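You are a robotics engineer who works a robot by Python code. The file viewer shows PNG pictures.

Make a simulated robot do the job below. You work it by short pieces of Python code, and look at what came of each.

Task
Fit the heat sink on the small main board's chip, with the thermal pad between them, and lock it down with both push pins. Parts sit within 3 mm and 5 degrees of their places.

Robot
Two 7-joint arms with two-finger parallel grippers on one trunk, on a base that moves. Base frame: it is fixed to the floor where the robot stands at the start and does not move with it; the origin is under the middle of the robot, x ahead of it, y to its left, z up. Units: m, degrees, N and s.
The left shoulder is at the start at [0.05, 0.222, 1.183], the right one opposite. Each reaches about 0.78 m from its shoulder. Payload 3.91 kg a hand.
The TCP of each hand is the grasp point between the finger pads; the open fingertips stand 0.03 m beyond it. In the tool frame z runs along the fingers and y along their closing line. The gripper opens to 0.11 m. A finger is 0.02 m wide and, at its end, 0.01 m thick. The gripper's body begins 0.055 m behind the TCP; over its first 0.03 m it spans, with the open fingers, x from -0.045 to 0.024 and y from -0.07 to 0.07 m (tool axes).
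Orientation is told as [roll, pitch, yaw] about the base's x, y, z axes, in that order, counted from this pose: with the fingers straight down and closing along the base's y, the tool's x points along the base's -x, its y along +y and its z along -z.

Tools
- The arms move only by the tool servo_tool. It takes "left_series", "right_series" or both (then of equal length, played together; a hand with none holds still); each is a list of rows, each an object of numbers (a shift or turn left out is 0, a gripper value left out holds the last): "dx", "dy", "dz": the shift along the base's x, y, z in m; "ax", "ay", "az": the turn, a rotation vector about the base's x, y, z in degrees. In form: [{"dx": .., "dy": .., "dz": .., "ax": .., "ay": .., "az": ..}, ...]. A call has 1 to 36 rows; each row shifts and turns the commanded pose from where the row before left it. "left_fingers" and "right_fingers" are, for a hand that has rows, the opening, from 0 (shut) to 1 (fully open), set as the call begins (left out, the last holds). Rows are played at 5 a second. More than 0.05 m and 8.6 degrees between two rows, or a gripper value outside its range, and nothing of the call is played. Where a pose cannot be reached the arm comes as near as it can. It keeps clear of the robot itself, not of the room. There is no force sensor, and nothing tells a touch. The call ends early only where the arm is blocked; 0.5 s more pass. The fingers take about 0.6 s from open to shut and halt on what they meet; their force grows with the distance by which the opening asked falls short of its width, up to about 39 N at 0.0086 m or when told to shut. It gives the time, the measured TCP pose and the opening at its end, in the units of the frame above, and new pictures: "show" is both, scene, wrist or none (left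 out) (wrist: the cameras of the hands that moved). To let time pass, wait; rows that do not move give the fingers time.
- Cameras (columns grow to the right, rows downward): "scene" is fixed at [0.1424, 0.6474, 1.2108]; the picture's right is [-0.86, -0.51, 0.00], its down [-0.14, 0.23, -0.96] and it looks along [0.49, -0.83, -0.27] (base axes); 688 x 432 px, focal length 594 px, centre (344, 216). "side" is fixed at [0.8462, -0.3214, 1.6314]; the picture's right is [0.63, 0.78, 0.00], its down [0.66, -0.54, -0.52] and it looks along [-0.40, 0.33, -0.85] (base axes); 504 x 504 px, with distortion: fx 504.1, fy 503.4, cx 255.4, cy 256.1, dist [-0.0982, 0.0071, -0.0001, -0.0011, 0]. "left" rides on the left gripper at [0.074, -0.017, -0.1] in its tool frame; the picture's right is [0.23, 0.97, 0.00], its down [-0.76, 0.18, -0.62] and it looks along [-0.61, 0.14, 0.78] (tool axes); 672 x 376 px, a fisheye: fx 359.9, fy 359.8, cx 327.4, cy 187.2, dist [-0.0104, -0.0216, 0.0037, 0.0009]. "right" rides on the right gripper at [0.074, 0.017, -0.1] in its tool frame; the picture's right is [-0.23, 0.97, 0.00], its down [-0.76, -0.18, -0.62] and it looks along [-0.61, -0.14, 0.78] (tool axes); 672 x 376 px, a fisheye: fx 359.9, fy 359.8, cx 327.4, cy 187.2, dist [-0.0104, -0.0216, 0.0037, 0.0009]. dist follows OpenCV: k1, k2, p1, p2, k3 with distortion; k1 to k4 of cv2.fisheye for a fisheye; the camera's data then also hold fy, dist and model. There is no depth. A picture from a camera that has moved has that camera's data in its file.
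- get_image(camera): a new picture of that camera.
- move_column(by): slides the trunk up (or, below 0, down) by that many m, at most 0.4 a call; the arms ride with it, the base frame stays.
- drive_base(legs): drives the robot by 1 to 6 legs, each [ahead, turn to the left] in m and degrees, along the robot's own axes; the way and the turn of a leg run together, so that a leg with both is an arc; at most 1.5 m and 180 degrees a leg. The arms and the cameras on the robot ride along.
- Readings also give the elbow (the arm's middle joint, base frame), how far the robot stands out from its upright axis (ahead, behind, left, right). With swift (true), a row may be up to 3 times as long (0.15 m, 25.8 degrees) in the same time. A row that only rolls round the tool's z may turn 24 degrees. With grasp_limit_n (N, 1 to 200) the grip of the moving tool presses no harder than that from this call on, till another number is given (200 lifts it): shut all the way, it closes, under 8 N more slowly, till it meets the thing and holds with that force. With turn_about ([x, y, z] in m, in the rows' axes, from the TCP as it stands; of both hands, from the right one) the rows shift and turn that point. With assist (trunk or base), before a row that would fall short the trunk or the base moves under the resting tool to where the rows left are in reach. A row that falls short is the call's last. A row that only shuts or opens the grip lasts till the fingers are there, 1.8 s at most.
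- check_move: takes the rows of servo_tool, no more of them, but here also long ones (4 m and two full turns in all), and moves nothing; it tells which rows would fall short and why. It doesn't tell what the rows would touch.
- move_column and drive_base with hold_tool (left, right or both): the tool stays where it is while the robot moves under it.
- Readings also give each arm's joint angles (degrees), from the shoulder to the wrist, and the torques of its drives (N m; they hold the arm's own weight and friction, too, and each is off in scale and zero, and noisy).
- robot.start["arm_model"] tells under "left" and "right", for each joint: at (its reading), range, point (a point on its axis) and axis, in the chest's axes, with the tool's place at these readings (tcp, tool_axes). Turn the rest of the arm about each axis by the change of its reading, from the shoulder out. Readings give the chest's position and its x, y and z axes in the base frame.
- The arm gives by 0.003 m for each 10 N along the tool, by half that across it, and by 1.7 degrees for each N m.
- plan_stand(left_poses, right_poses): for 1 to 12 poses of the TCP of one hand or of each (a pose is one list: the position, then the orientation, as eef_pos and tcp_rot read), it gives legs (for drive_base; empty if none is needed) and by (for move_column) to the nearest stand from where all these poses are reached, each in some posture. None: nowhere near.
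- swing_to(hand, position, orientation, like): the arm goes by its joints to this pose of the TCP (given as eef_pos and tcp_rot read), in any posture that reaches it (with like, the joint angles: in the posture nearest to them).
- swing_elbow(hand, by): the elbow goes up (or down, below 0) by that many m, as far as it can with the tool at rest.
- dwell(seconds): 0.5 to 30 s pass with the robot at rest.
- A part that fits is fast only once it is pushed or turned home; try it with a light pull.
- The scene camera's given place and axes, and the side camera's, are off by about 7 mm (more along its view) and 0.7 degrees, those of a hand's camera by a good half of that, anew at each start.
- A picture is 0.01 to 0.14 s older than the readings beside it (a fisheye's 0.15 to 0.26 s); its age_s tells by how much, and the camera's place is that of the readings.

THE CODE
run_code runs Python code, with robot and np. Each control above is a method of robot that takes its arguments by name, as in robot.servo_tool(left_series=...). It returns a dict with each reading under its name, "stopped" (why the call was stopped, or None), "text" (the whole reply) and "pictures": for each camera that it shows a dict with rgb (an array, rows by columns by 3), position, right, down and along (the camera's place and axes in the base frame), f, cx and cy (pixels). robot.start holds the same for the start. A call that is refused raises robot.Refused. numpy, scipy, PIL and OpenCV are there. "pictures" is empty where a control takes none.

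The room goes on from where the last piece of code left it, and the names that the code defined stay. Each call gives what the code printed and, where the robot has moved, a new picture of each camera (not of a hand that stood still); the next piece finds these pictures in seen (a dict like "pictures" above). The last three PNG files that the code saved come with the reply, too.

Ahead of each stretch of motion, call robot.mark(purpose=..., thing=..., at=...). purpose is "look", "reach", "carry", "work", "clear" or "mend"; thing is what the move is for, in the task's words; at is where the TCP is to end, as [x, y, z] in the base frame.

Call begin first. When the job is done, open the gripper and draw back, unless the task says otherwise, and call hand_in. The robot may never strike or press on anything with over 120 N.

Request:
begin()

```text
The code runs in /workdir/runs/start0.
t: 0.0
left_eef_pos: [0.5042, 0.1853, 1.114]
left_tcp_rot: [0.0, 0.0, 0.1]
left_finger_gap: 0.1098
left_joint angles: [104.7, 35.4, -89.6, 81.1, -79.4, 100.6, -133.2]
left_joint torques: [12.61, -1.33, 4.85, 0.09, -0.04, 0.08, -0.06]
left_elbow: [0.2963, 0.3825, 1.2469]
right_eef_pos: [0.3459, -0.2066, 1.1685]
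right_tcp_rot: [0.0, 0.0, 0.0]
right_finger_gap: 0.1101
right_joint angles: [101.6, 51.6, -66.9, 115.8, -67.8, 114.9, -109.3]
right_joint torques: [9.39, -0.95, 4.36, -2.18, 0.07, -0.03, -0.09]
right_elbow: [0.2463, -0.4424, 1.2307]
trunk travel left (down, up): [-0.425, 0.057]
robot x, y, heading: [0.0029, -0.0016, 0.3]
stands out: [0.552, 0.293, 0.441, 0.512]
chest position: [0.0001, 0.0006, 1.1827]
chest axes: [[1.0, 0.0, 0.0], [0.0, 1.0, 0.0], [0.0, 0.0, 1.0]]
at 0 s; pictures: scene, right, left, side
```

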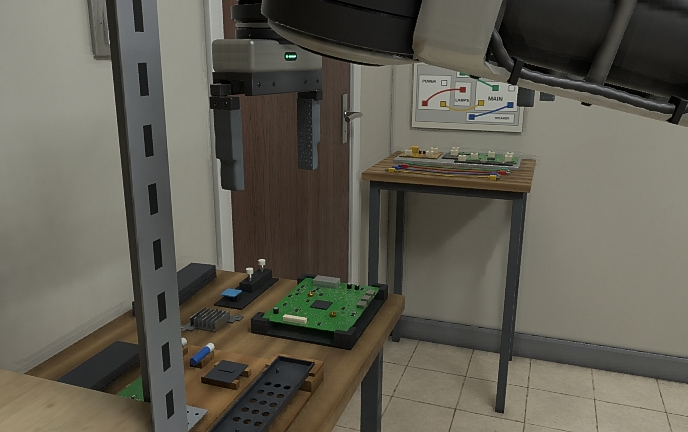

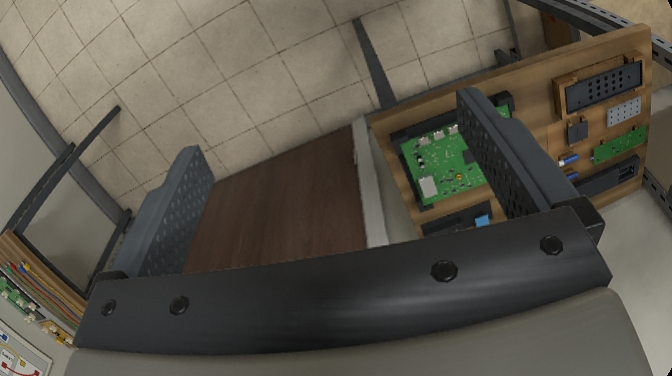

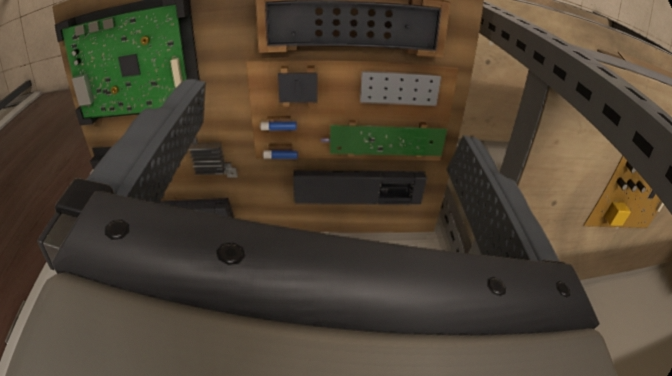

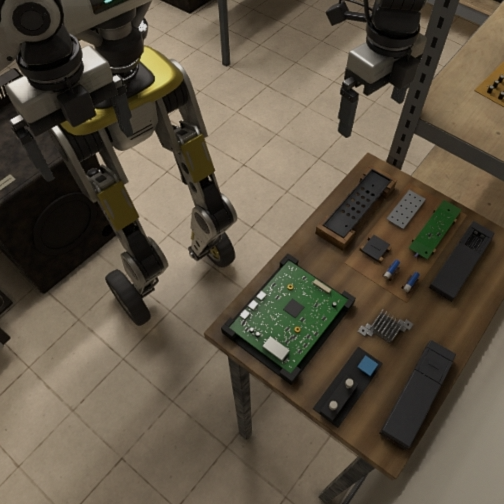

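```python
from PIL import Image
import cv2
st=robot.start
print(st.keys())
print(st['text'])
for k,p in st['pictures'].items():
    print(k,{a:b for a,b in p.items() if a!='rgb'})
def crop(p,box,s,name):
    im=Image.fromarray(p['rgb'] if isinstance(p,dict) else p).crop(box)
    im=im.resize((int(im.width*s),int(im.height*s)),Image.BICUBIC); im.save(name)
P=st['pictures']
crop(P['side'],(210,240,470,460),4,'a.png')
crop(P['scene'],(170,240,400,370),5,'b.png')
crop(P['left'],(40,0,280,210),5,'c.png')
print(st['arm_model'])
```

```text
dict_keys(['stopped', 'text', 't', 'left_eef_pos', 'left_tcp_rot', 'left_finger_gap', 'left_joint angles', 'left_joint torques', 'left_elbow', 'right_eef_pos', 'right_tcp_rot', 'right_finger_gap', 'right_joint angles', 'right_joint torques', 'right_elbow', 'trunk travel left (down, up)', 'robot x, y, heading', 'stands out', 'chest position', 'chest axes', 'pictures', 'arm_model'])
t: 0.0
left_eef_pos: [0.5042, 0.1853, 1.114]
left_tcp_rot: [0.0, 0.0, 0.1]
left_finger_gap: 0.1098
left_joint angles: [104.7, 35.4, -89.6, 81.1, -79.4, 100.6, -133.2]
left_joint torques: [12.61, -1.33, 4.85, 0.09, -0.04, 0.08, -0.06]
left_elbow: [0.2963, 0.3825, 1.2469]
right_eef_pos: [0.3459, -0.2066, 1.1685]
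right_tcp_rot: [0.0, 0.0, 0.0]
right_finger_gap: 0.1101
right_joint angles: [101.6, 51.6, -66.9, 115.8, -67.8, 114.9, -109.3]
right_joint torques: [9.39, -0.95, 4.36, -2.18, 0.07, -0.03, -0.09]
right_elbow: [0.2463, -0.4424, 1.2307]
trunk travel left (down, up): [-0.425, 0.057]
robot x, y, heading: [0.0029, -0.0016, 0.3]
stands out: [0.552, 0.293, 0.441, 0.512]
chest position: [0.0001, 0.0006, 1.1827]
chest axes: [[1.0, 0.0, 0.0], [0.0, 1.0, 0.0], [0.0, 0.0, 1.0]]
scene {'position': array([0.1424, 0.6474, 1.2108]), 'right': array([-0.859 , -0.5119,  0.    ]), 'down': array([-0.1385,  0.2324, -0.9627]), 'along': array([ 0.4928, -0.827 , -0.2705]), 'f': 593.5, 'cx': 344.0, 'cy': 216.0, 'age_s': 0.044}
right {'position': array([ 0.2723, -0.1883,  1.2707]), 'right': array([2.261e-01, 9.740e-01, 9.000e-04]), 'down': array([ 0.7615, -0.1773,  0.6235]), 'along': array([ 0.6074, -0.1404, -0.7819]), 'f': 359.9, 'cx': 327.4, 'cy': 187.2, 'fy': 359.8, 'dist': array([-0.0104, -0.0216,  0.0037,  0.0009]), 'model': 'fisheye', 'age_s': 0.226}
left {'position': array([0.4295, 0.1688, 1.215 ]), 'right': array([-2.294e-01,  9.733e-01, -8.000e-04]), 'down': array([0.7615, 0.1799, 0.6227]), 'along': array([ 0.6062,  0.1423, -0.7825]), 'f': 359.9, 'cx': 327.4, 'cy': 187.2, 'fy': 359.8, 'dist': array([-0.0104, -0.0216,  0.0037,  0.0009]), 'model': 'fisheye', 'age_s': 0.23}
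side {'position': array([ 0.8462, -0.3214,  1.6314]), 'right': array([0.6318, 0.7751, 0.    ]), 'down': array([ 0.6612, -0.539 , -0.5219]), 'along': array([-0.4045,  0.3297, -0.853 ]), 'f': 504.1, 'cx': 255.4, 'cy': 256.1, 'fy': 503.4, 'dist': array([-0.0982,  0.0071, -0.0001, -0.0011,  0.    ]), 'model': 'radial', 'age_s': 0.03}
{'left': {'at': [104.7, 35.36, -89.62, 81.08, -79.37, 100.59, -133.2], 'range': [[-66.0, 170.0], [-23.0, 147.0], [-147.0, 147.0], [2.0, 144.0], [-164.0, 164.0], [-115.0, 115.0], [-172.0, 172.0]], 'point': [[0.05, 0.1578, 0.0], [0.05, 0.2222, 0.0], [0.1204, 0.2739, 0.0185], [0.2959, 0.3781, 0.0647], [0.3719, 0.3261, 0.0852], [0.5038, 0.1859, 0.1211], [0.5037, 0.1859, 0.0661]], 'axis': [[0.0, -1.0, 0.0], [-0.2538, 0.0, 0.9673], [-0.7889, -0.5787, -0.207], [0.2575, -0.0054, -0.9663], [-0.6736, 0.716, -0.1835], [0.7284, 0.6851, -0.0007], [0.0006, 0.0003, 1.0]], 'slides': [False, False, False, False, False, False, False], 'tcp': [0.5037, 0.1859, -0.0689], 'tool_axes': [[-1.0, -0.0009, 0.0006], [-0.0009, 1.0, -0.0003], [-0.0006, -0.0003, -1.0]]}, 'right': {'at': [101.55, 51.57, -66.86, 115.82, -67.8, 114.94, -109.28], 'range': [[-66.0, 170.0], [-23.0, 147.0], [-147.0, 147.0], [2.0, 144.0], [-164.0, 164.0], [-115.0, 115.0], [-172.0, 172.0]], 'point': [[0.05, -0.1578, 0.0], [0.05, -0.2222, 0.0], [0.1044, -0.2922, 0.0111], [0.2438, -0.4439, 0.0476], [0.2878, -0.3742, 0.0934], [0.3464, -0.2066, 0.1761], [0.3464, -0.2066, 0.1211]], 'axis': [[0.0, -1.0, 0.0], [0.2002, 0.0, -0.9797], [0.609, -0.7834, 0.1245], [-0.4857, -0.2443, 0.8393], [0.2992, 0.8557, 0.4222], [-0.9439, 0.3301, 0.0], [0.0002, 0.0006, -1.0]], 'slides': [False, False, False, False, False, False, False], 'tcp': [0.3464, -0.2065, -0.0139], 'tool_axes': [[-1.0, 0.0, -0.0002], [0.0, 1.0, 0.0006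], [0.0002, 0.0006, -1.0]]}}
at 0 s; pictures: a.png, b.png, c.png
```

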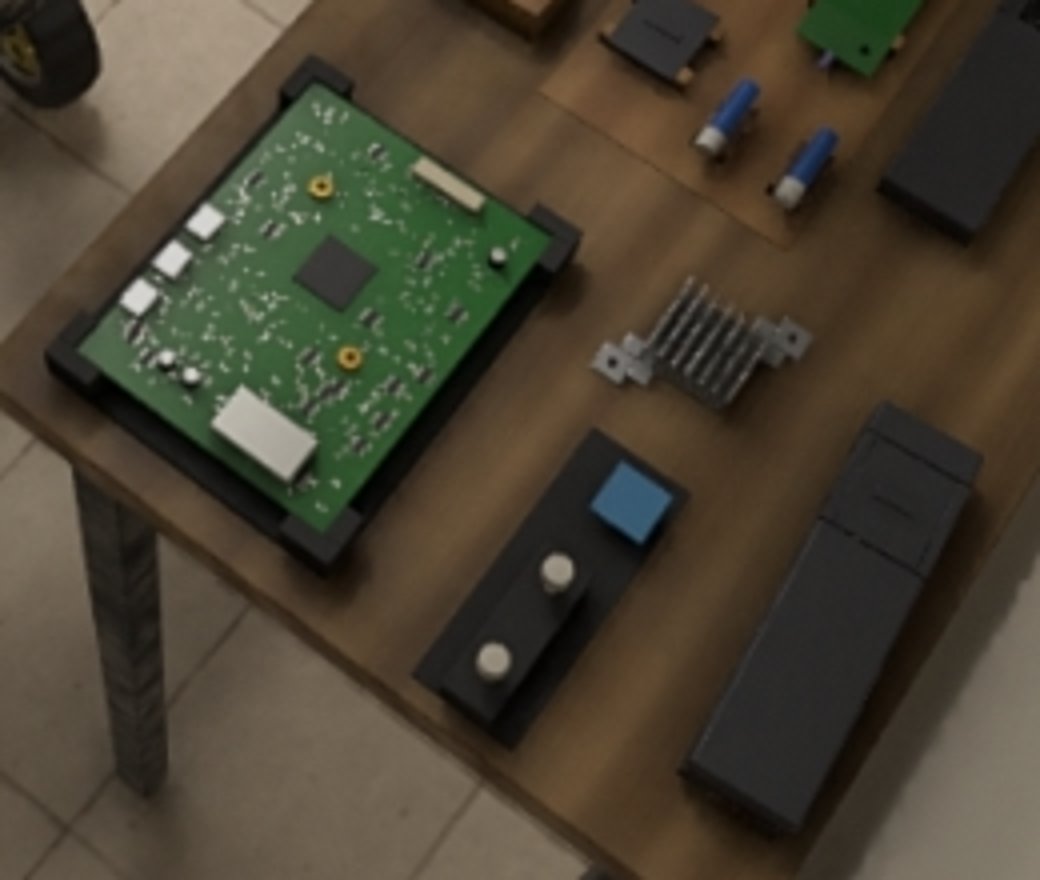

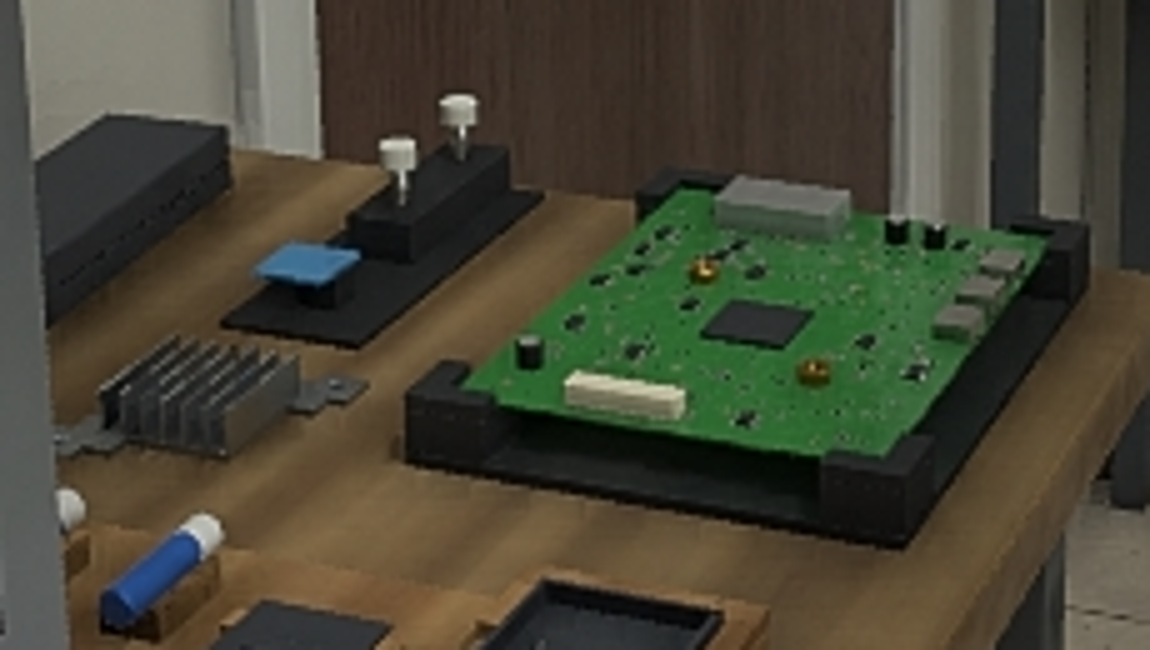

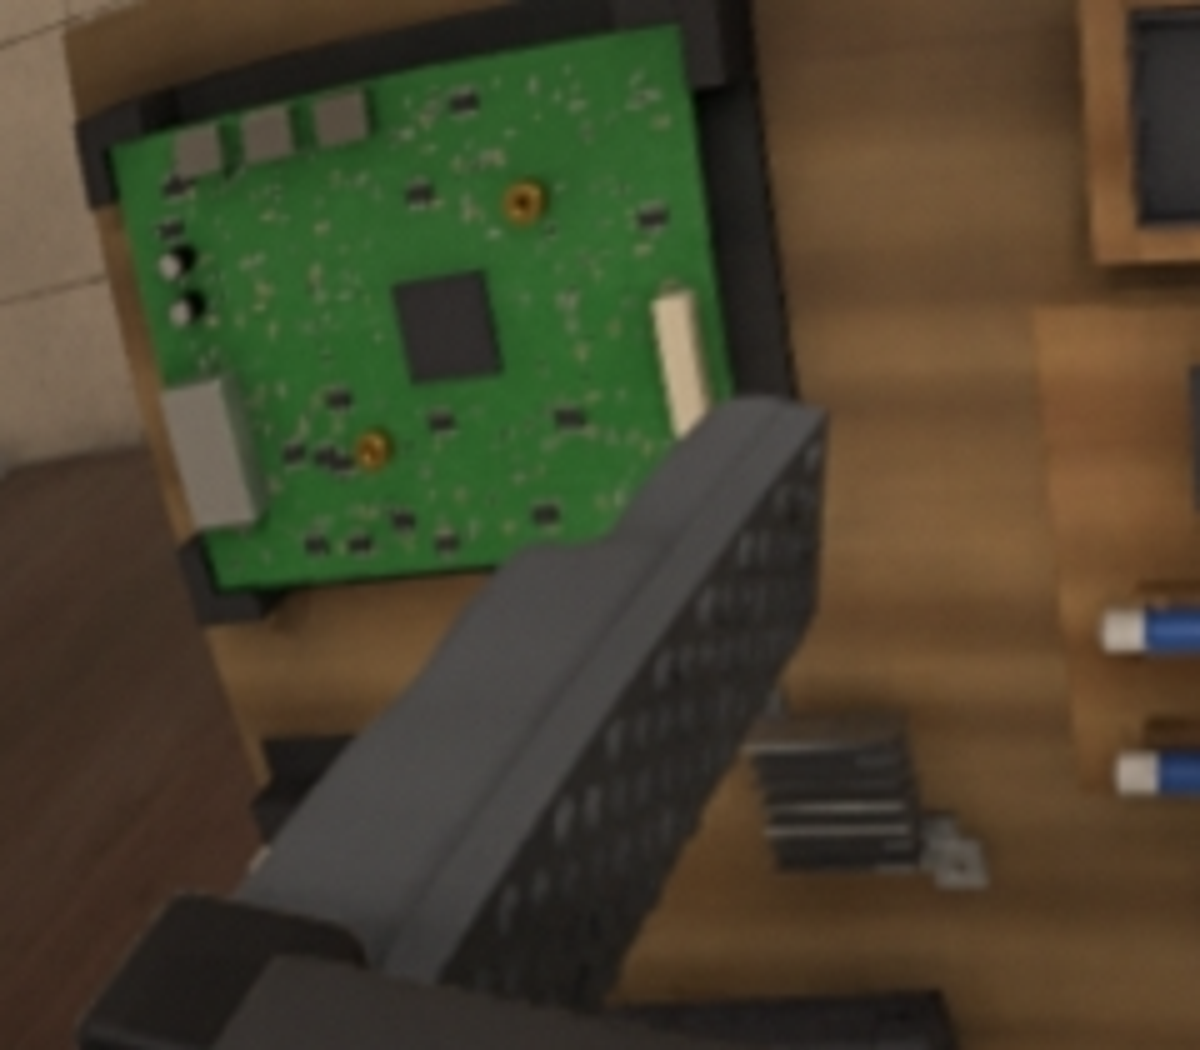

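```python
from scipy.spatial.transform import Rotation as Rot
from scipy.optimize import least_squares
np.set_printoptions(precision=4,suppress=True,linewidth=150)
def Rc(p): return np.array([p['right'],p['down'],p['along']])
def project(p,X):
    X=np.atleast_2d(np.array(X,float)); c=(X-p['position'])@Rc(p).T
    x=c[:,0]/c[:,2]; y=c[:,1]/c[:,2]; r=np.hypot(x,y)+1e-12
    m=p.get('model'); fy=p.get('fy',p['f'])
    if m=='fisheye':
        th=np.arctan2(np.hypot(c[:,0],c[:,1]),c[:,2]); k=p['dist']
        td=th*(1+k[0]*th**2+k[1]*th**4+k[2]*th**6+k[3]*th**8); rr=np.hypot(c[:,0],c[:,1])+1e-12
        x,y=c[:,0]*td/rr,c[:,1]*td/rr
    elif m=='radial':
        k1,k2,p1,p2,k3=p['dist']; s=1+k1*r**2+k2*r**4+k3*r**6
        x,y=x*s+2*p1*x*y+p2*(r*r+2*x*x), y*s+p1*(r*r+2*y*y)+2*p2*x*y
    return np.stack([p['f']*x+p['cx'],fy*y+p['cy']],1)
def ray(p,uv):
    fy=p.get('fy',p['f']); K=np.array([[p['f'],0,p['cx']],[0,fy,p['cy']],[0,0,1.]])
    a=np.array(uv,float).reshape(1,1,2); m=p.get('model')
    if m=='fisheye': n=cv2.fisheye.undistortPoints(a,K,np.array(p['dist'],float))
    elif m=='radial': n=cv2.undistortPoints(a,K,np.array(p['dist'],float))
    else: n=cv2.undistortPoints(a,K,None)
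    d=np.array([*n.ravel(),1.])@Rc(p); return d/np.linalg.norm(d)
def onz(p,uv,z):
    d=ray(p,uv); return p['position']+d*(z-p['position'][2])/d[2]
def tri(obs):
    A=np.zeros((3,3));b=np.zeros(3)
    for p,uv in obs:
        d=ray(p,uv);M=np.eye(3)-np.outer(d,d);A+=M;b+=M@p['position']
    X=np.linalg.solve(A,b)
    return X,[np.round(project(p,X)[0]-uv,1) for p,uv in obs]
S=lambda x,y:(P['side'],(210+x/4-.5,240+y/4-.5))
C=lambda x,y:(P['scene'],(170+x/5-.5,240+y/5-.5))
L=lambda x,y:(P['left'],(40+x/5-.5,y/5-.5))
F={'holeA':[S(320,187),C(814,367),L(524,202)],
'holeB':[S(349,357),C(703,266),L(372,450)],
'chip':[S(335,272),C(757,322),L(447,326)],
'pad':[S(631,502),C(308,262)],
'pin1':[S(557,570),C(398,145)],
'pin2':[S(493,660),C(458,101)],
'hs1':[S(612,362),C(338,385)],
'hs2':[S(792,338),L(958,864)],
'chipc1':[S(332,235),C(781,344),L(485,271)],
'chipc2':[S(378,269),C(701,335),L(501,373)],
'chipc3':[S(340,309),C(735,300),L(412,383)],
'chipc4':[S(294,274),C(812,309),L(392,284)],
'bc1':[S(318,82),C(880,455),L(678,26)],
'bc3':[S(323,533),C(684,190),L(219,588)],
'bc4':[S(77,350),C(1047,238),L(112,148)],
'bc2':[S(553,236),C(463,386)],
}
for k,v in F.items(): print(k,*tri(v))
crop(P['right'],(380,90,540,240),6,'a.png')
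crop(P['side'],(350,295,420,355),14,'b.png')
crop(P['scene'],(175,250,285,340),10,'c.png')
```

```text
holeA [ 0.5577 -0.0122  0.847 ] [array([-1.5, -0.7]), array([-1.7,  0.6]), array([-0.4,  0.7])]
holeB [ 0.6263 -0.0564  0.847 ] [array([-1.9, -0.7]), array([-1.9,  0.6]), array([-0.3,  0.7])]
chip [ 0.5918 -0.034   0.8446] [array([-1.9, -0.8]), array([-1.9,  0.6]), array([-0.3,  0.8])]
pad [ 0.7465 -0.0089  0.8409] [array([-2.5, -0.3]), array([-2.6, -0.2])]
pin1 [ 0.7503 -0.0597  0.863 ] [array([-2.4, -0.4]), array([-2.3, -0.2])]
pin2 [ 0.76   -0.1034  0.863 ] [array([-2.5, -0.5]), array([-2.2, -0.1])]
hs1 [0.6958 0.0355 0.8285] [array([-1.9, -0.2]), array([-2.1, -0.2])]
hs2 [0.739  0.1065 0.8246] [array([-1.4,  0.3]), array([1.1, 1.4])]
chipc1 [ 0.5771 -0.0234  0.8448] [array([-2.2, -0.9]), array([-2.2,  0.9]), array([-0.4,  1.1])]
chipc2 [ 0.6023 -0.0189  0.8442] [array([-2.1, -0.7]), array([-2.3,  0.5]), array([-0.2,  0.5])]
chipc3 [ 0.6068 -0.0442  0.845 ] [array([-1.8, -0.6]), array([-2.1,  0.3]), array([-0.2,  0.2])]
chipc4 [ 0.5817 -0.0489  0.8457] [array([-2. , -0.7]), array([-1.9,  0.5]), array([0. , 0.7])]
bc1 [0.5148 0.0231 0.8453] [array([-2. , -0.9]), array([-1.8,  0.8]), array([-0.1,  1.5])]
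bc3 [ 0.6755 -0.1152  0.8429] [array([-2.7, -0.7]), array([-2.7,  0.2]), array([-0.1,  0. ])]
bc4 [ 0.5502 -0.1417  0.8424] [array([-1.5, -0.6]), array([-1.5,  0.4]), array([0. , 0.3])]
bc2 [0.6395 0.0486 0.8471] [array([-2.7, -0.5]), array([-3.4, -0.1])]
at 0 s; pictures: a.png, b.png, c.png
```

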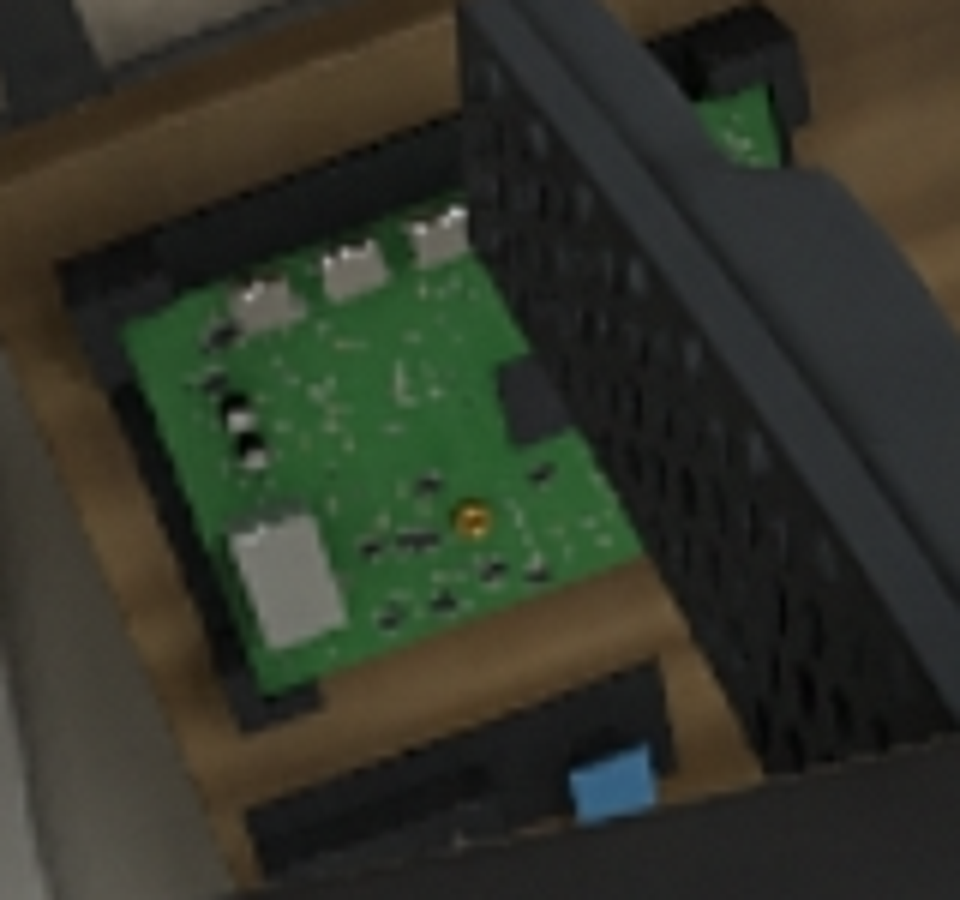

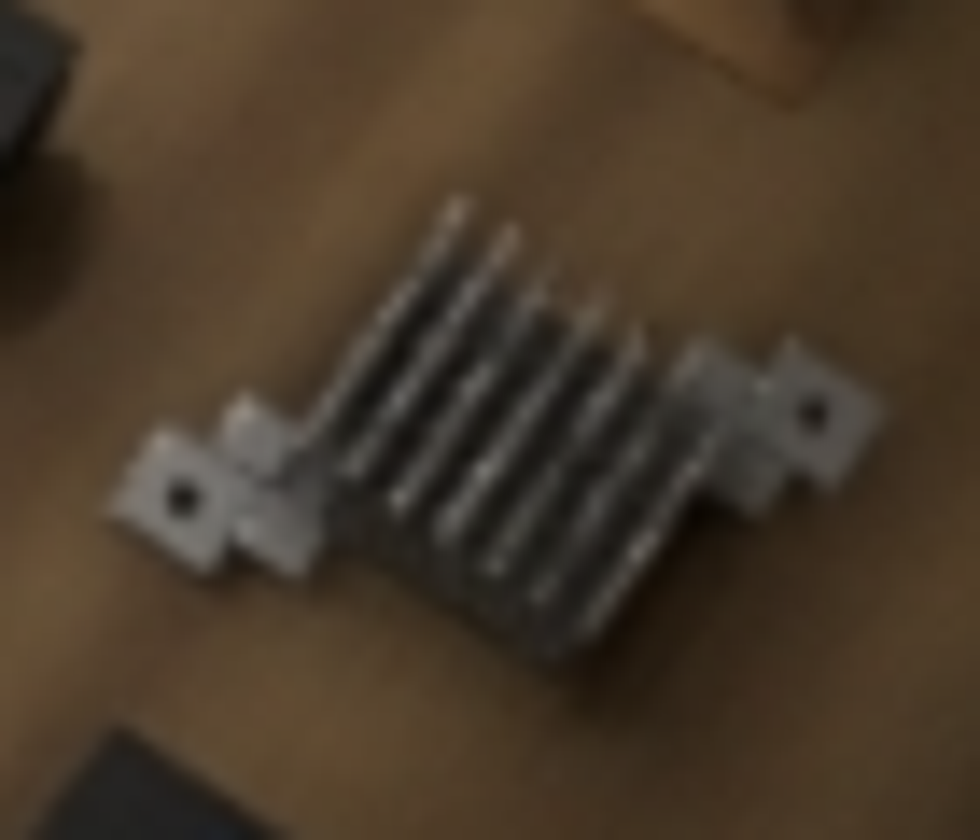

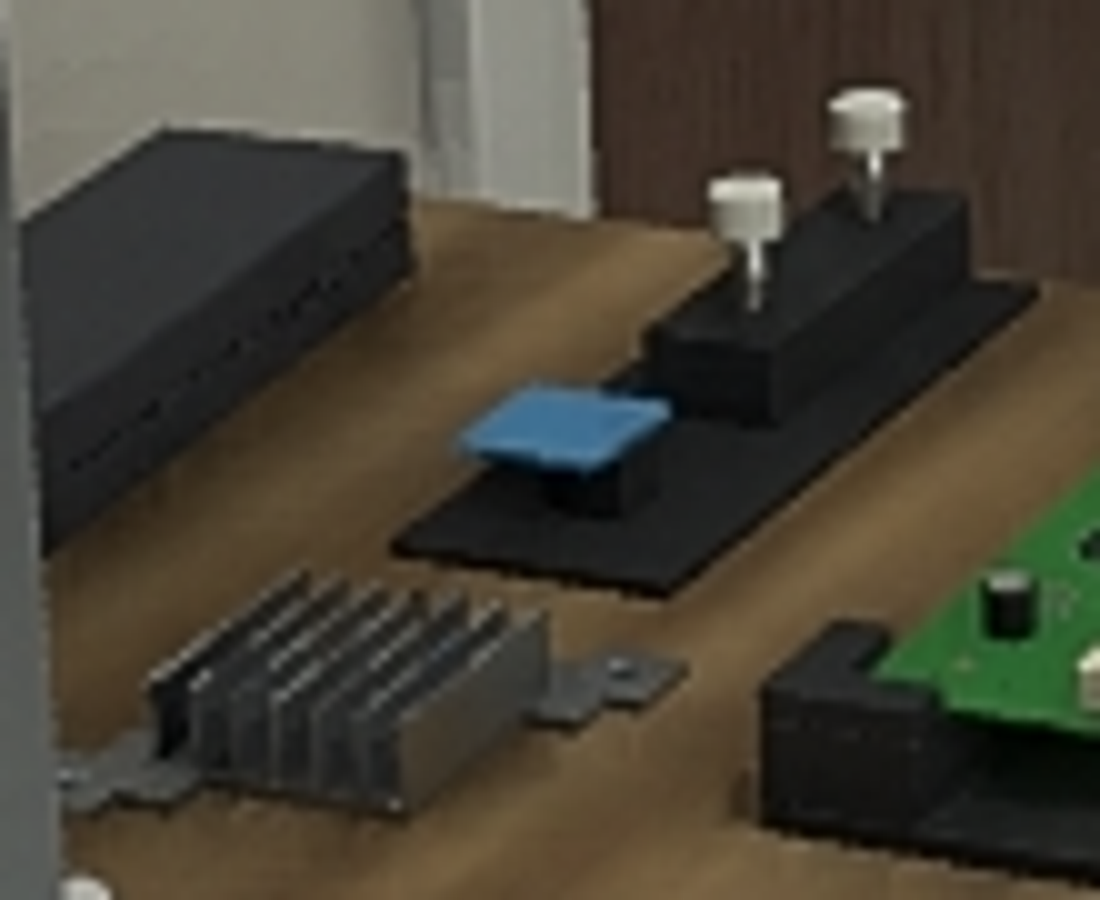

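```python
crop(P['side'],(0,0,504,504),2.2,'a.png')
crop(P['scene'],(0,0,688,432),1.8,'b.png')
# upright: planes from three cameras
def plane(p,a,b):
    n=np.cross(ray(p,a),ray(p,b)); n/=np.linalg.norm(n); return n,n@p['position']
for z in (0.85,1.0,1.2):
    pl=[plane(P['scene'],(133,0),(170,420)),plane(P['side'],(438,10),(397,155)),plane(P['left'],(490,25),(660,150))]
    A=np.array([n[:2] for n,d in pl]); b=np.array([d-n[2]*z for n,d in pl])
    print(z,np.linalg.lstsq(A,b,rcond=None)[:2])
for n,uv in dict(t1=(205,331),t2=(370,153),t3=(398,475)).items(): print(n,onz(P['side'],uv,0.825))
for n,uv in dict(w1=(130,310),w2=(222,260),sp=(45,290),sp2=(95,240),leg=(245,437)).items(): print(n,onz(P['side'],uv,0.02))
poses=[[0.7465,-0.009,0.87,0,0,12],[0.592,-0.034,0.875,0,0,12],[0.717,0.071,0.87,0,0,12],[0.592,-0.034,0.885,0,0,-78],[0.76,-0.103,0.89,0,0,12],[0.76,-0.103,0.97,0,0,12],[0.558,-0.012,0.89,0,0,12]]
for kw in ('right_poses','left_poses'):
    r=robot.plan_stand(**{kw:poses}); print(kw,r['text'])
```

```text
0.85 (array([0.4602, 0.379 ]), array([0.]))
1.0 (array([0.4563, 0.3804]), array([0.]))
1.2 (array([0.451 , 0.3821]), array([0.]))
t1 [ 0.5264 -0.1728  0.825 ]
t2 [0.4175 0.3488 0.825 ]
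t3 [ 0.9022 -0.0881  0.825 ]
w1 [-0.0247 -0.184   0.02  ]
w2 [0.0166 0.1941 0.02  ]
sp [-0.2912 -0.387   0.02  ]
sp2 [-0.3654 -0.1321  0.02  ]
leg [ 0.5729 -0.1401  0.02  ]
right_poses legs: [[0.0, 18.4], [0.2372, 0.0], [0.0, -3.4]]
by: 0.0
left_poses legs: [[0.0, -33.7], [0.2704, 0.0], [0.0, 18.7]]
by: 0.0
at 0 s; pictures: scene, side, a.png, b.png
```

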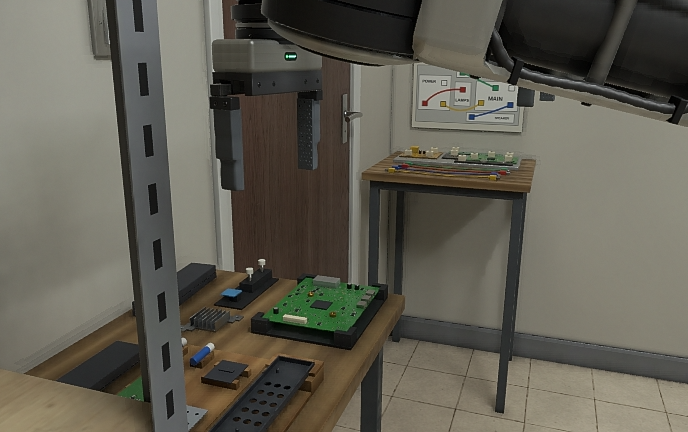

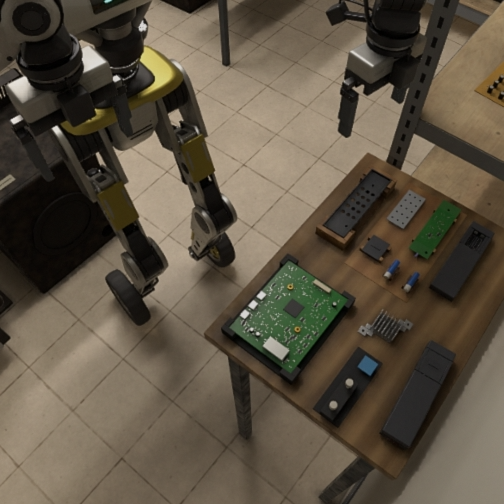

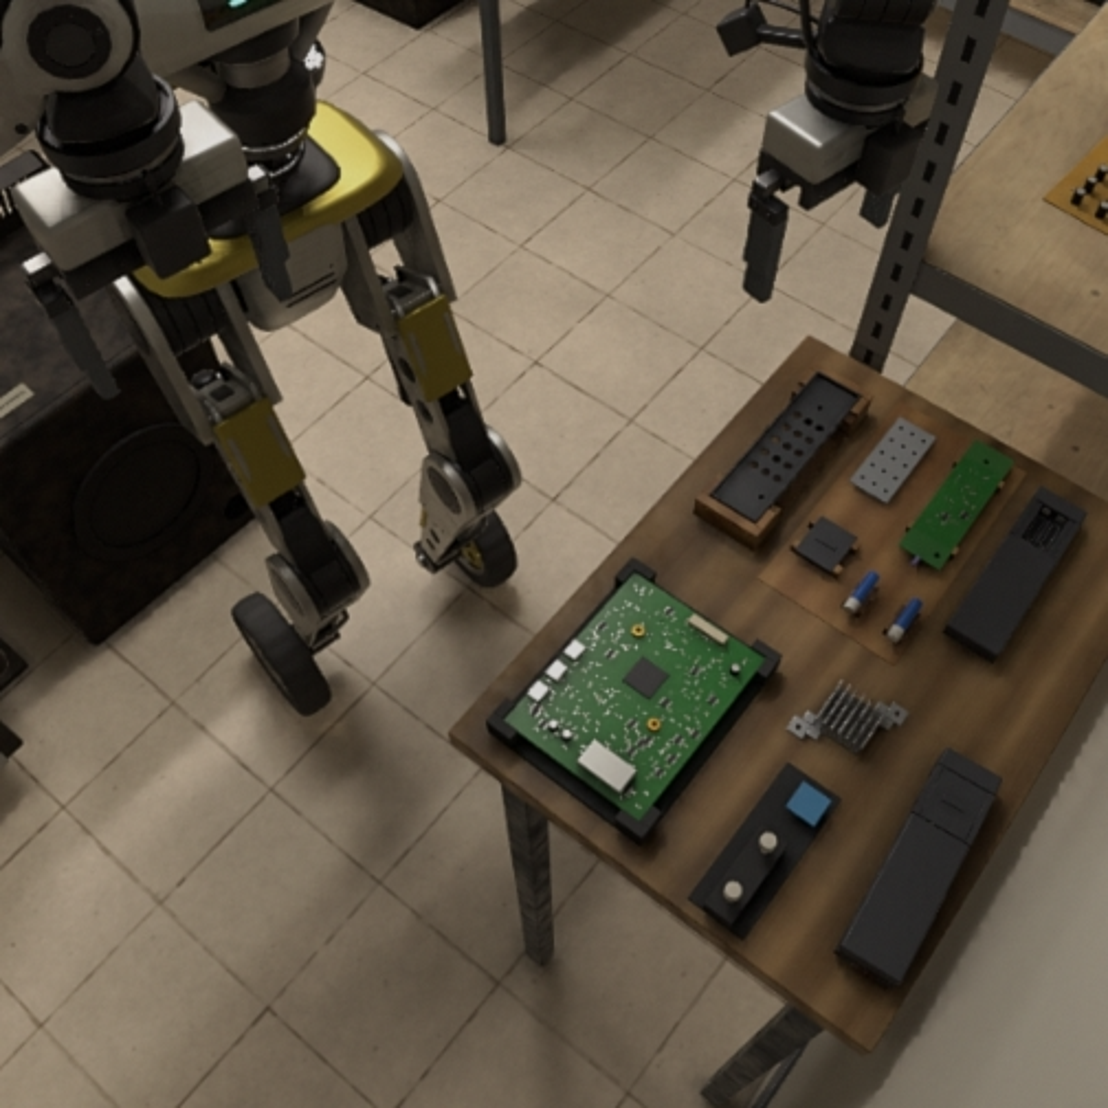

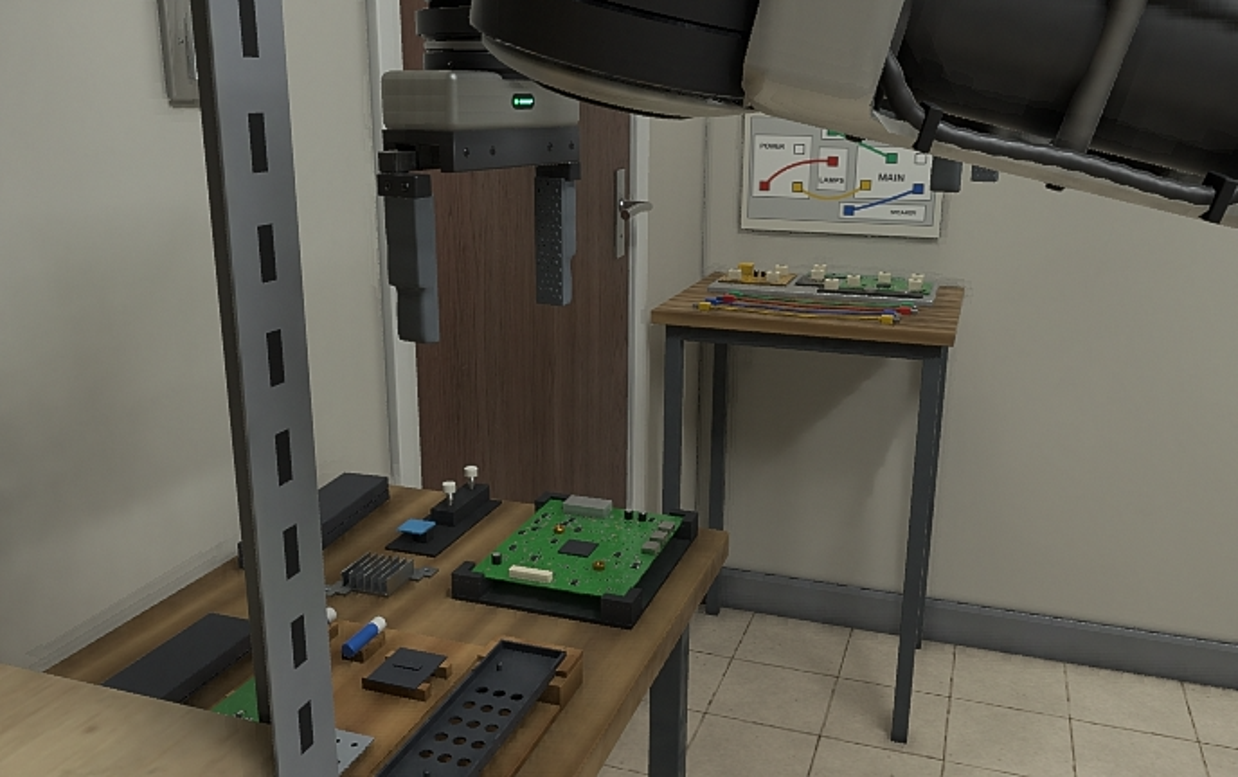

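```python
AM=st['arm_model']['left']
def fk(q):
    T=np.eye(4); pts=[]
    for i in range(7):
        a=np.array(AM['axis'][i]);p=np.array(AM['point'][i])
        pts.append((T@np.r_[p,1])[:3])
        R=Rot.from_rotvec(a/np.linalg.norm(a)*np.radians(q[i]-AM['at'][i])).as_matrix()
        M=np.eye(4);M[:3,:3]=R;M[:3,3]=p-R@p;T=T@M
    return (T@np.r_[AM['tcp'],1])[:3],T[:3,:3]@np.array(AM['tool_axes']).T,np.array(pts)
R0=np.diag([-1.,1,-1])
def Rtool(rpy): return Rot.from_euler('xyz',rpy,degrees=True).as_matrix()@R0
def Rz(a): return Rot.from_euler('z',a,degrees=True).as_matrix()
def ik(pos,yaw,base,ez,zc=1.183):
    B=Rz(base[2]);o=np.array([base[0],base[1],zc])
    pt=B.T@(np.array(pos)-o);Rt=B.T@Rtool([0,0,yaw])
    lo,hi=np.array(AM['range']).T
    def f(q):
        p,R,pts=fk(q);return np.r_[(p-pt)*100,Rot.from_matrix(R@Rt.T).as_rotvec()*30,(pts[3][2]-ez)*3]
    s=least_squares(f,AM['at'],bounds=(lo,hi));p,R,pts=fk(s.x)
    return s.x.round(0),np.round(np.linalg.norm(s.fun[:6]),2),(B@pts[3]+o).round(3)
T=[([0.7465,-0.009,0.87],12),([0.592,-0.034,0.875],12),([0.717,0.071,0.87],102),([0.717,0.071,0.87],-78),([0.76,-0.103,0.89],-33),([0.558,-0.012,0.88],-33)]
for base in [(0.179,-0.126,-25),(0.2,-0.17,-20),(0.161,-0.135,-40)]:
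    print(base)
    for ez in (0.05,-0.1):
        for p,y in T: print(ez,p,y,*ik(p,y,base,ez))
r=robot.check_move(left_series=[dict(dz=-0.09,az=35)]);print(r['text'])
```

```text
(0.179, -0.126, -25)
0.05 [0.7465, -0.009, 0.87] 12 [ 108.   48. -144.   88.  -73.   52. -115.] 0.0 [0.592 0.162 1.233]
0.05 [0.592, -0.034, 0.875] 12 [ 112.   56. -143.  124. -100.   55.  -78.] 0.0 [0.574 0.2   1.233]
0.05 [0.717, 0.071, 0.87] 102 [ 114.   65. -147.   97.  -83.   55.  -28.] 0.0 [0.549 0.239 1.224]
0.05 [0.717, 0.071, 0.87] -78 [ 111.   62. -147.  111. -108.   53. -172.] 8.4 [0.559 0.227 1.221]
0.05 [0.76, -0.103, 0.89] -33 [ 105.   34. -137.   78.  -67.   56. -156.] 0.0 [0.61  0.09  1.233]
0.05 [0.558, -0.012, 0.88] -33 [ 115.   62. -147.  132. -106.   57. -119.] 0.0 [0.556 0.227 1.231]
-0.1 [0.7465, -0.009, 0.87] 12 [  53.   56.  -61.   88. -109.   87. -116.] 0.0 [0.555 0.206 1.083]
-0.1 [0.592, -0.034, 0.875] 12 [  43.   64.  -61.  124. -114.   88.  -88.] 0.0 [0.524 0.246 1.083]
-0.1 [0.717, 0.071, 0.87] 102 [  32.   67.  -40.   97. -110.   87.  -32.] 0.0 [0.504 0.265 1.083]
-0.1 [0.717, 0.071, 0.87] -78 [ 111.   62. -147.  111. -108.   53. -172.] 8.4 [0.559 0.227 1.221]
-0.1 [0.76, -0.103, 0.89] -33 [  63.   41.  -66.   78. -111.   91. -156.] 0.0 [0.589 0.13  1.083]
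-0.1 [0.558, -0.012, 0.88] -33 [  30.   69.  -50.  132. -116.   89. -131.] 0.0 [0.498 0.27  1.083]
(0.2, -0.17, -20)
0.05 [0.7465, -0.009, 0.87] 12 [ 108.   49. -143.   90.  -75.   52. -118.] 0.0 [0.585 0.156 1.233]
0.05 [0.592, -0.034, 0.875] 12 [ 113.   58. -145.  127. -102.   55.  -81.] 0.0 [0.558 0.198 1.233]
0.05 [0.717, 0.071, 0.87] 102 [ 114.   65. -147.   98.  -83.   55.  -33.] 0.0 [0.537 0.225 1.224]
0.05 [0.717, 0.071, 0.87] -78 [ 110.   61. -147.  113. -112.   53. -172.] 9.36 [0.551 0.21  1.22 ]
0.05 [0.76, -0.103, 0.89] -33 [ 105.   36. -135.   83.  -70.   57. -157.] 0.0 [0.609 0.09  1.233]
0.05 [0.558, -0.012, 0.88] -33 [ 115.   67. -147.  135. -108.   59. -125.] 0.0 [0.531 0.232 1.222]
-0.1 [0.7465, -0.009, 0.87] 12 [  53.   57.  -61.   90. -109.   87. -119.] 0.0 [0.544 0.195 1.083]
-0.1 [0.592, -0.034, 0.875] 12 [  38.   66.  -58.  127. -115.   88.  -93.] 0.0 [0.501 0.239 1.083]
-0.1 [0.717, 0.071, 0.87] 102 [  32.   67.  -40.   98. -110.   87.  -36.] 0.0 [0.49  0.248 1.083]
-0.1 [0.717, 0.071, 0.87] -78 [ 110.   61. -147.  113. -112.   53. -172.] 9.36 [0.551 0.21  1.22 ]
-0.1 [0.76, -0.103, 0.89] -33 [  63.   42.  -67.   83. -110.   91. -157.] 0.0 [0.584 0.126 1.083]
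-0.1 [0.558, -0.012, 0.88] -33 [  21.   70.  -43.  135. -117.   89. -138.] 0.0 [0.468 0.262 1.083]
(0.161, -0.135, -40)
0.05 [0.7465, -0.009, 0.87] 12 [ 118.   79. -147.   96.  -87.   61. -115.] 0.0 [0.581 0.181 1.201]
0.05 [0.592, -0.034, 0.875] 12 [ -23.  103.  -12.  131. -106.   55.  -81.] 0.0 [0.562 0.199 1.233]
0.05 [0.717, 0.071, 0.87] 102 [  3. 102. -40. 102. -84.  53. -33.] 0.0 [0.541 0.22  1.233]
0.05 [0.717, 0.071, 0.87] -78 [ -52.  147.  -36.  102. -149.  -23. -114.] 0.01 [0.608 0.005 1.319]
0.05 [0.76, -0.103, 0.89] -33 [ 114.   60. -145.   90.  -76.   57. -153.] 0.0 [0.62  0.098 1.233]
0.05 [0.558, -0.012, 0.88] -33 [  10.  102.  -47.  139. -111.   57. -124.] 0.0 [0.535 0.225 1.233]
-0.1 [0.7465, -0.009, 0.87] 12 [   7.   71.  -12.   96. -110.   87. -119.] 0.0 [0.546 0.197 1.083]
-0.1 [0.592, -0.034, 0.875] 12 [ 120.   94. -147.  131. -110.   71.  -86.] 0.01 [0.534 0.231 1.164]
-0.1 [0.717, 0.071, 0.87] 102 [ 133.  105. -147.  102. -103.   78.  -35.] 0.01 [0.499 0.25  1.124]
-0.1 [0.717, 0.071, 0.87] -78 [ -52.  147.  -36.  102. -148.  -23. -114.] 0.02 [0.608 0.005 1.319]
-0.1 [0.76, -0.103, 0.89] -33 [  42.   63.  -44.   90. -110.   91. -155.] 0.0 [0.592 0.132 1.083]
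-0.1 [0.558, -0.012, 0.88] -33 [ 122.  108. -147.  139. -116.   81. -135.] 0.01 [0.481 0.261 1.126]
every row is in reach
at 0 s; pictures: scene, side
```

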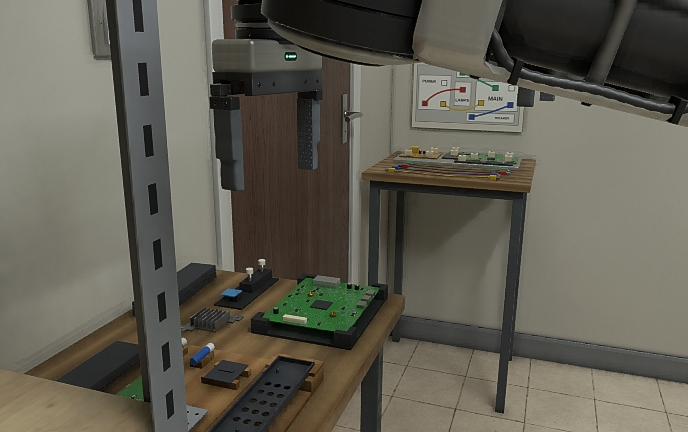

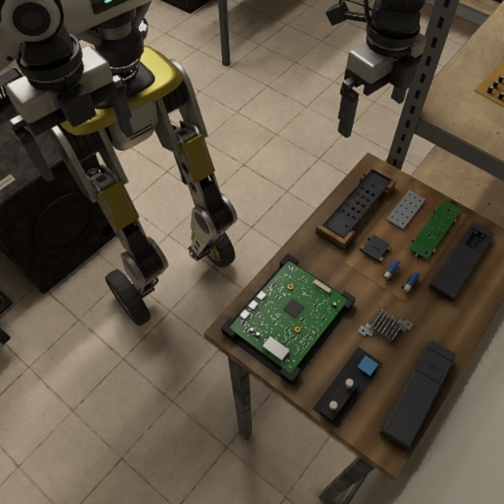

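```python
robot.mark(purpose='reach',thing='thermal pad',at=[0.713,-0.18,1.114])
r=robot.swing_elbow(hand='left',by=0.09); print(r['text'])
e=np.array(r['left_elbow']); print('elbow radius',np.hypot(*e[:2]))
if np.hypot(*e[:2])<0.46:
    r=robot.drive_base(legs=[[0.015,-46],[0.205,20]]); print(r['text'])
```

```text
t: 1.4
left_eef_pos: [0.5041, 0.1849, 1.1143]
left_tcp_rot: [-0.1, 0.0, 0.1]
left_finger_gap: 0.1098
left_joint angles: [127.9, 28.7, -127.3, 81.0, -54.7, 81.0, -141.5]
left_joint torques: [11.79, -1.7, 4.49, -2.61, -0.08, 0.29, -0.03]
left_elbow: [0.2669, 0.3487, 1.3395]
right_eef_pos: [0.3458, -0.2069, 1.1685]
right_tcp_rot: [0.0, 0.0, 0.0]
right_finger_gap: 0.1101
right_joint angles: [101.7, 51.5, -66.8, 115.7, -67.7, 115.0, -109.3]
right_joint torques: [9.27, -1.24, 4.32, -2.03, 0.04, -0.07, -0.09]
right_elbow: [0.2455, -0.4446, 1.2297]
trunk travel left (down, up): [-0.425, 0.057]
robot x, y, heading: [0.0029, -0.0016, 0.3]
stands out: [0.551, 0.293, 0.426, 0.512]
chest position: [-0.001, 0.0004, 1.1817]
chest axes: [[1.0, 0.0, 0.0001], [0.0, 1.0, 0.0002], [-0.0001, -0.0002, 1.0]]
elbow radius 0.43912105392476913
t: 5.3
left_eef_pos: [0.7121, -0.173, 1.1129]
left_tcp_rot: [0.0, 0.1, -25.6]
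left_finger_gap: 0.1098
left_joint angles: [127.7, 28.8, -127.0, 81.0, -54.9, 81.2, -141.4]
left_joint torques: [12.51, -1.85, 3.73, -2.05, 0.07, 0.04, -0.06]
left_elbow: [0.5726, 0.0751, 1.3363]
right_eef_pos: [0.4013, -0.4577, 1.169]
right_tcp_rot: [0.1, 0.0, -25.6]
right_finger_gap: 0.1101
right_joint angles: [101.6, 51.4, -66.8, 115.6, -67.8, 115.1, -109.2]
right_joint torques: [9.42, -1.11, 4.32, -2.34, 0.04, -0.04, -0.08]
right_elbow: [0.2069, -0.6273, 1.2274]
trunk travel left (down, up): [-0.424, 0.058]
robot x, y, heading: [0.1771, -0.1222, -25.5]
stands out: [0.552, 0.293, 0.426, 0.511]
chest position: [0.1784, -0.1226, 1.1812]
chest axes: [[0.9015, -0.4327, -0.0004], [0.4327, 0.9015, -0.0001], [0.0004, -0.0001, 1.0]]
at 5 s; pictures: scene, right, left, side
```

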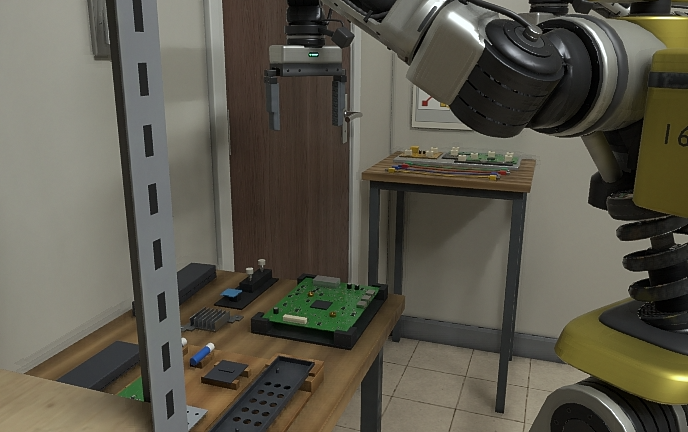

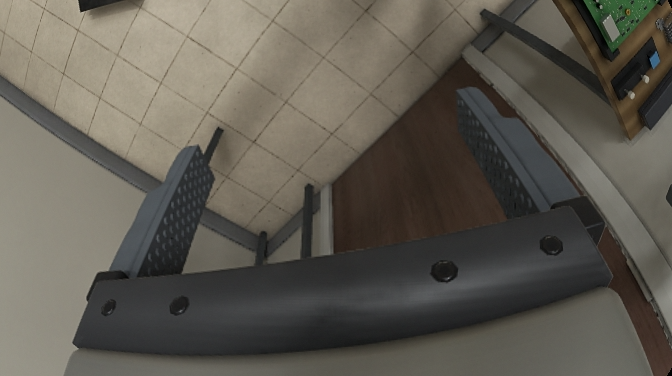

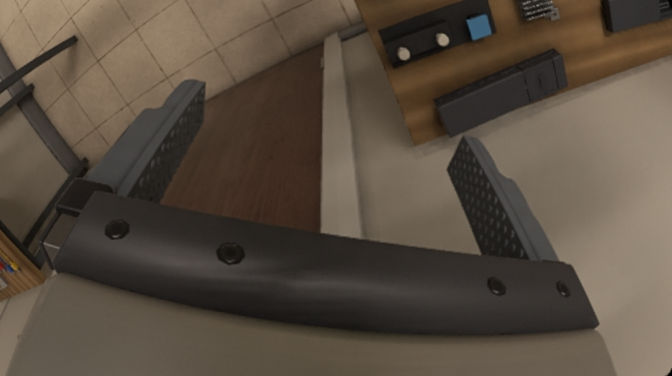

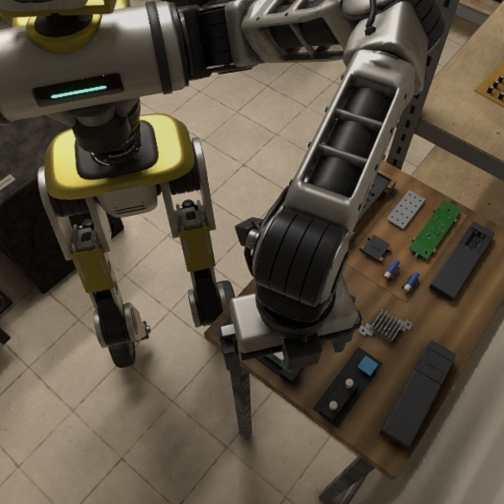

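```python
LOG=[]; V={}
last=r
cmd={'p':np.array(r['left_eef_pos']),'R':Rtool(r['left_tcp_rot'])}
def brief(r):
    print('t',r['t'],'stopped',r['stopped'],'pos',r['left_eef_pos'],'rot',r['left_tcp_rot'],'gap',r['left_finger_gap'],'\n q',r['left_joint angles'],'tq',r['left_joint torques'],'elbow',r['left_elbow'],'chest',r['chest position'],'cmd',cmd['p'])
def path_rows(wps,R1=None,step=0.03,astep=7,ease=True,rot_span=(0,1),blend=0.0):
    pts=np.array([cmd['p']]+[np.array(w,float) for w in wps])
    if blend>0 and len(pts)>2:
        out=[pts[0]]
        for a,b,c in zip(pts,pts[1:],pts[2:]):
            d=min(blend,np.linalg.norm(b-a)/2,np.linalg.norm(c-b)/2)
            u=b+(a-b)/np.linalg.norm(a-b)*d; v=b+(c-b)/np.linalg.norm(c-b)*d
            out+=[(1-t)**2*u+2*t*(1-t)*b+t*t*v for t in np.linspace(0,1,12)]
        pts=np.array(out+[pts[-1]])
    s=np.r_[0,np.cumsum(np.linalg.norm(np.diff(pts,axis=0),axis=1)+1e-9)]
    rv=np.zeros(3) if R1 is None else np.degrees(Rot.from_matrix(R1@cmd['R'].T).as_rotvec())
    k=1.5 if ease else 1
    n=int(max(1,np.ceil(k*s[-1]/step-1e-4),np.ceil(k*np.linalg.norm(rv)/astep/(rot_span[1]-rot_span[0]))))
    n=min(n,36)
    t=np.linspace(0,1,n+1)
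    if ease: t=t*t*(3-2*t)
    X=np.stack([np.interp(t*s[-1],s,pts[:,i]) for i in range(3)],1)
    a=np.clip((t-rot_span[0])/(rot_span[1]-rot_span[0]),0,1)
    rows=[dict(zip(('dx','dy','dz','ax','ay','az'),map(float,np.r_[X[i+1]-X[i],rv*(a[i+1]-a[i])]))) for i in range(n)]
    return rows,pts[-1]
def go(wps,yaw=None,gap=None,R1=None,limit=None,**kw):
    global last
    if np.ndim(wps)==1: wps=[wps]
    if yaw is not None: R1=Rtool([0,0,yaw])
    rows,end=path_rows(wps,R1,**kw)
    a={}
    if gap is not None: a['left_fingers']=float(gap/0.11)
    if limit is not None: a['grasp_limit_n']=limit
    last=robot.servo_tool(left_series=rows,**a)
    cmd['p']=end.copy()
    if R1 is not None: cmd['R']=R1
    LOG.append((cmd['p'].copy(),cmd['R'].copy(),last)); brief(last)
    if last['stopped']: print(last['text'])
    return last
def snap(name,cams=('left',)):
    import time; time.sleep(0.4)
    for c in cams:
        g=robot.get_image(camera=c); p=dict(g['pictures'][c]); p['cmd']=(cmd['p'].copy(),cmd['R'].copy())
        p['read']=g if 'left_eef_pos' in g else last
        V[name if c=='left' else name+'_'+c]=p
    return V[name] if 'left' in cams else None
V['start']=dict(P['left'],read=st); V['drive']=dict(seen['left'],read=r)
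robot.mark(purpose='reach',thing='thermal pad',at=[0.73,-0.03,0.965])
go([0.73,-0.03,0.965],yaw=12,gap=0.042,step=0.04)
p=snap('w1'); print({k:v for k,v in p.items() if k not in('rgb','read')}); print(p['read'].keys())
crop(p,(0,0,672,376),2,'a.png')
```

```text
t 7.5 stopped None pos [0.7274, -0.0287, 0.9671] rot [-0.2, -0.1, 12.2] gap 0.0422 
 q [110.8, 57.8, -122.9, 97.0, -80.5, 73.7, -107.4] tq [10.3, -2.82, 5.26, -0.57, 0.0, 0.09, -0.05] elbow [0.5731, 0.1997, 1.2351] chest [0.1786, -0.1228, 1.1817] cmd [ 0.73  -0.03   0.965]
{'position': array([ 0.659 , -0.061 ,  1.0679]), 'right': array([-0.4283,  0.9036, -0.0035]), 'down': array([0.7066, 0.3373, 0.622 ]), 'along': array([ 0.5632,  0.2639, -0.7831]), 'f': 359.9, 'cx': 327.4, 'cy': 187.2, 'fy': 359.8, 'dist': array([-0.0104, -0.0216,  0.0037,  0.0009]), 'model': 'fisheye', 'age_s': 0.248, 'cmd': (array([ 0.73 , -0.03 ,  0.965]), array([[-0.9781, -0.2079,  0.    ],
       [-0.2079,  0.9781,  0.    ],
       [ 0.    ,  0.    , -1.    ]]))}
dict_keys(['stopped', 'text', 't', 'left_eef_pos', 'left_tcp_rot', 'left_finger_gap', 'left_joint angles', 'left_joint torques', 'left_elbow', 'right_eef_pos', 'right_tcp_rot', 'right_finger_gap', 'right_joint angles', 'right_joint torques', 'right_elbow', "left joints allow a turn about the tool's z of", 'trunk travel left (down, up)', 'robot x, y, heading', 'stands out', 'chest position', 'chest axes', 'pictures'])
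at 7 s; pictures: scene, left, side, a.png
```

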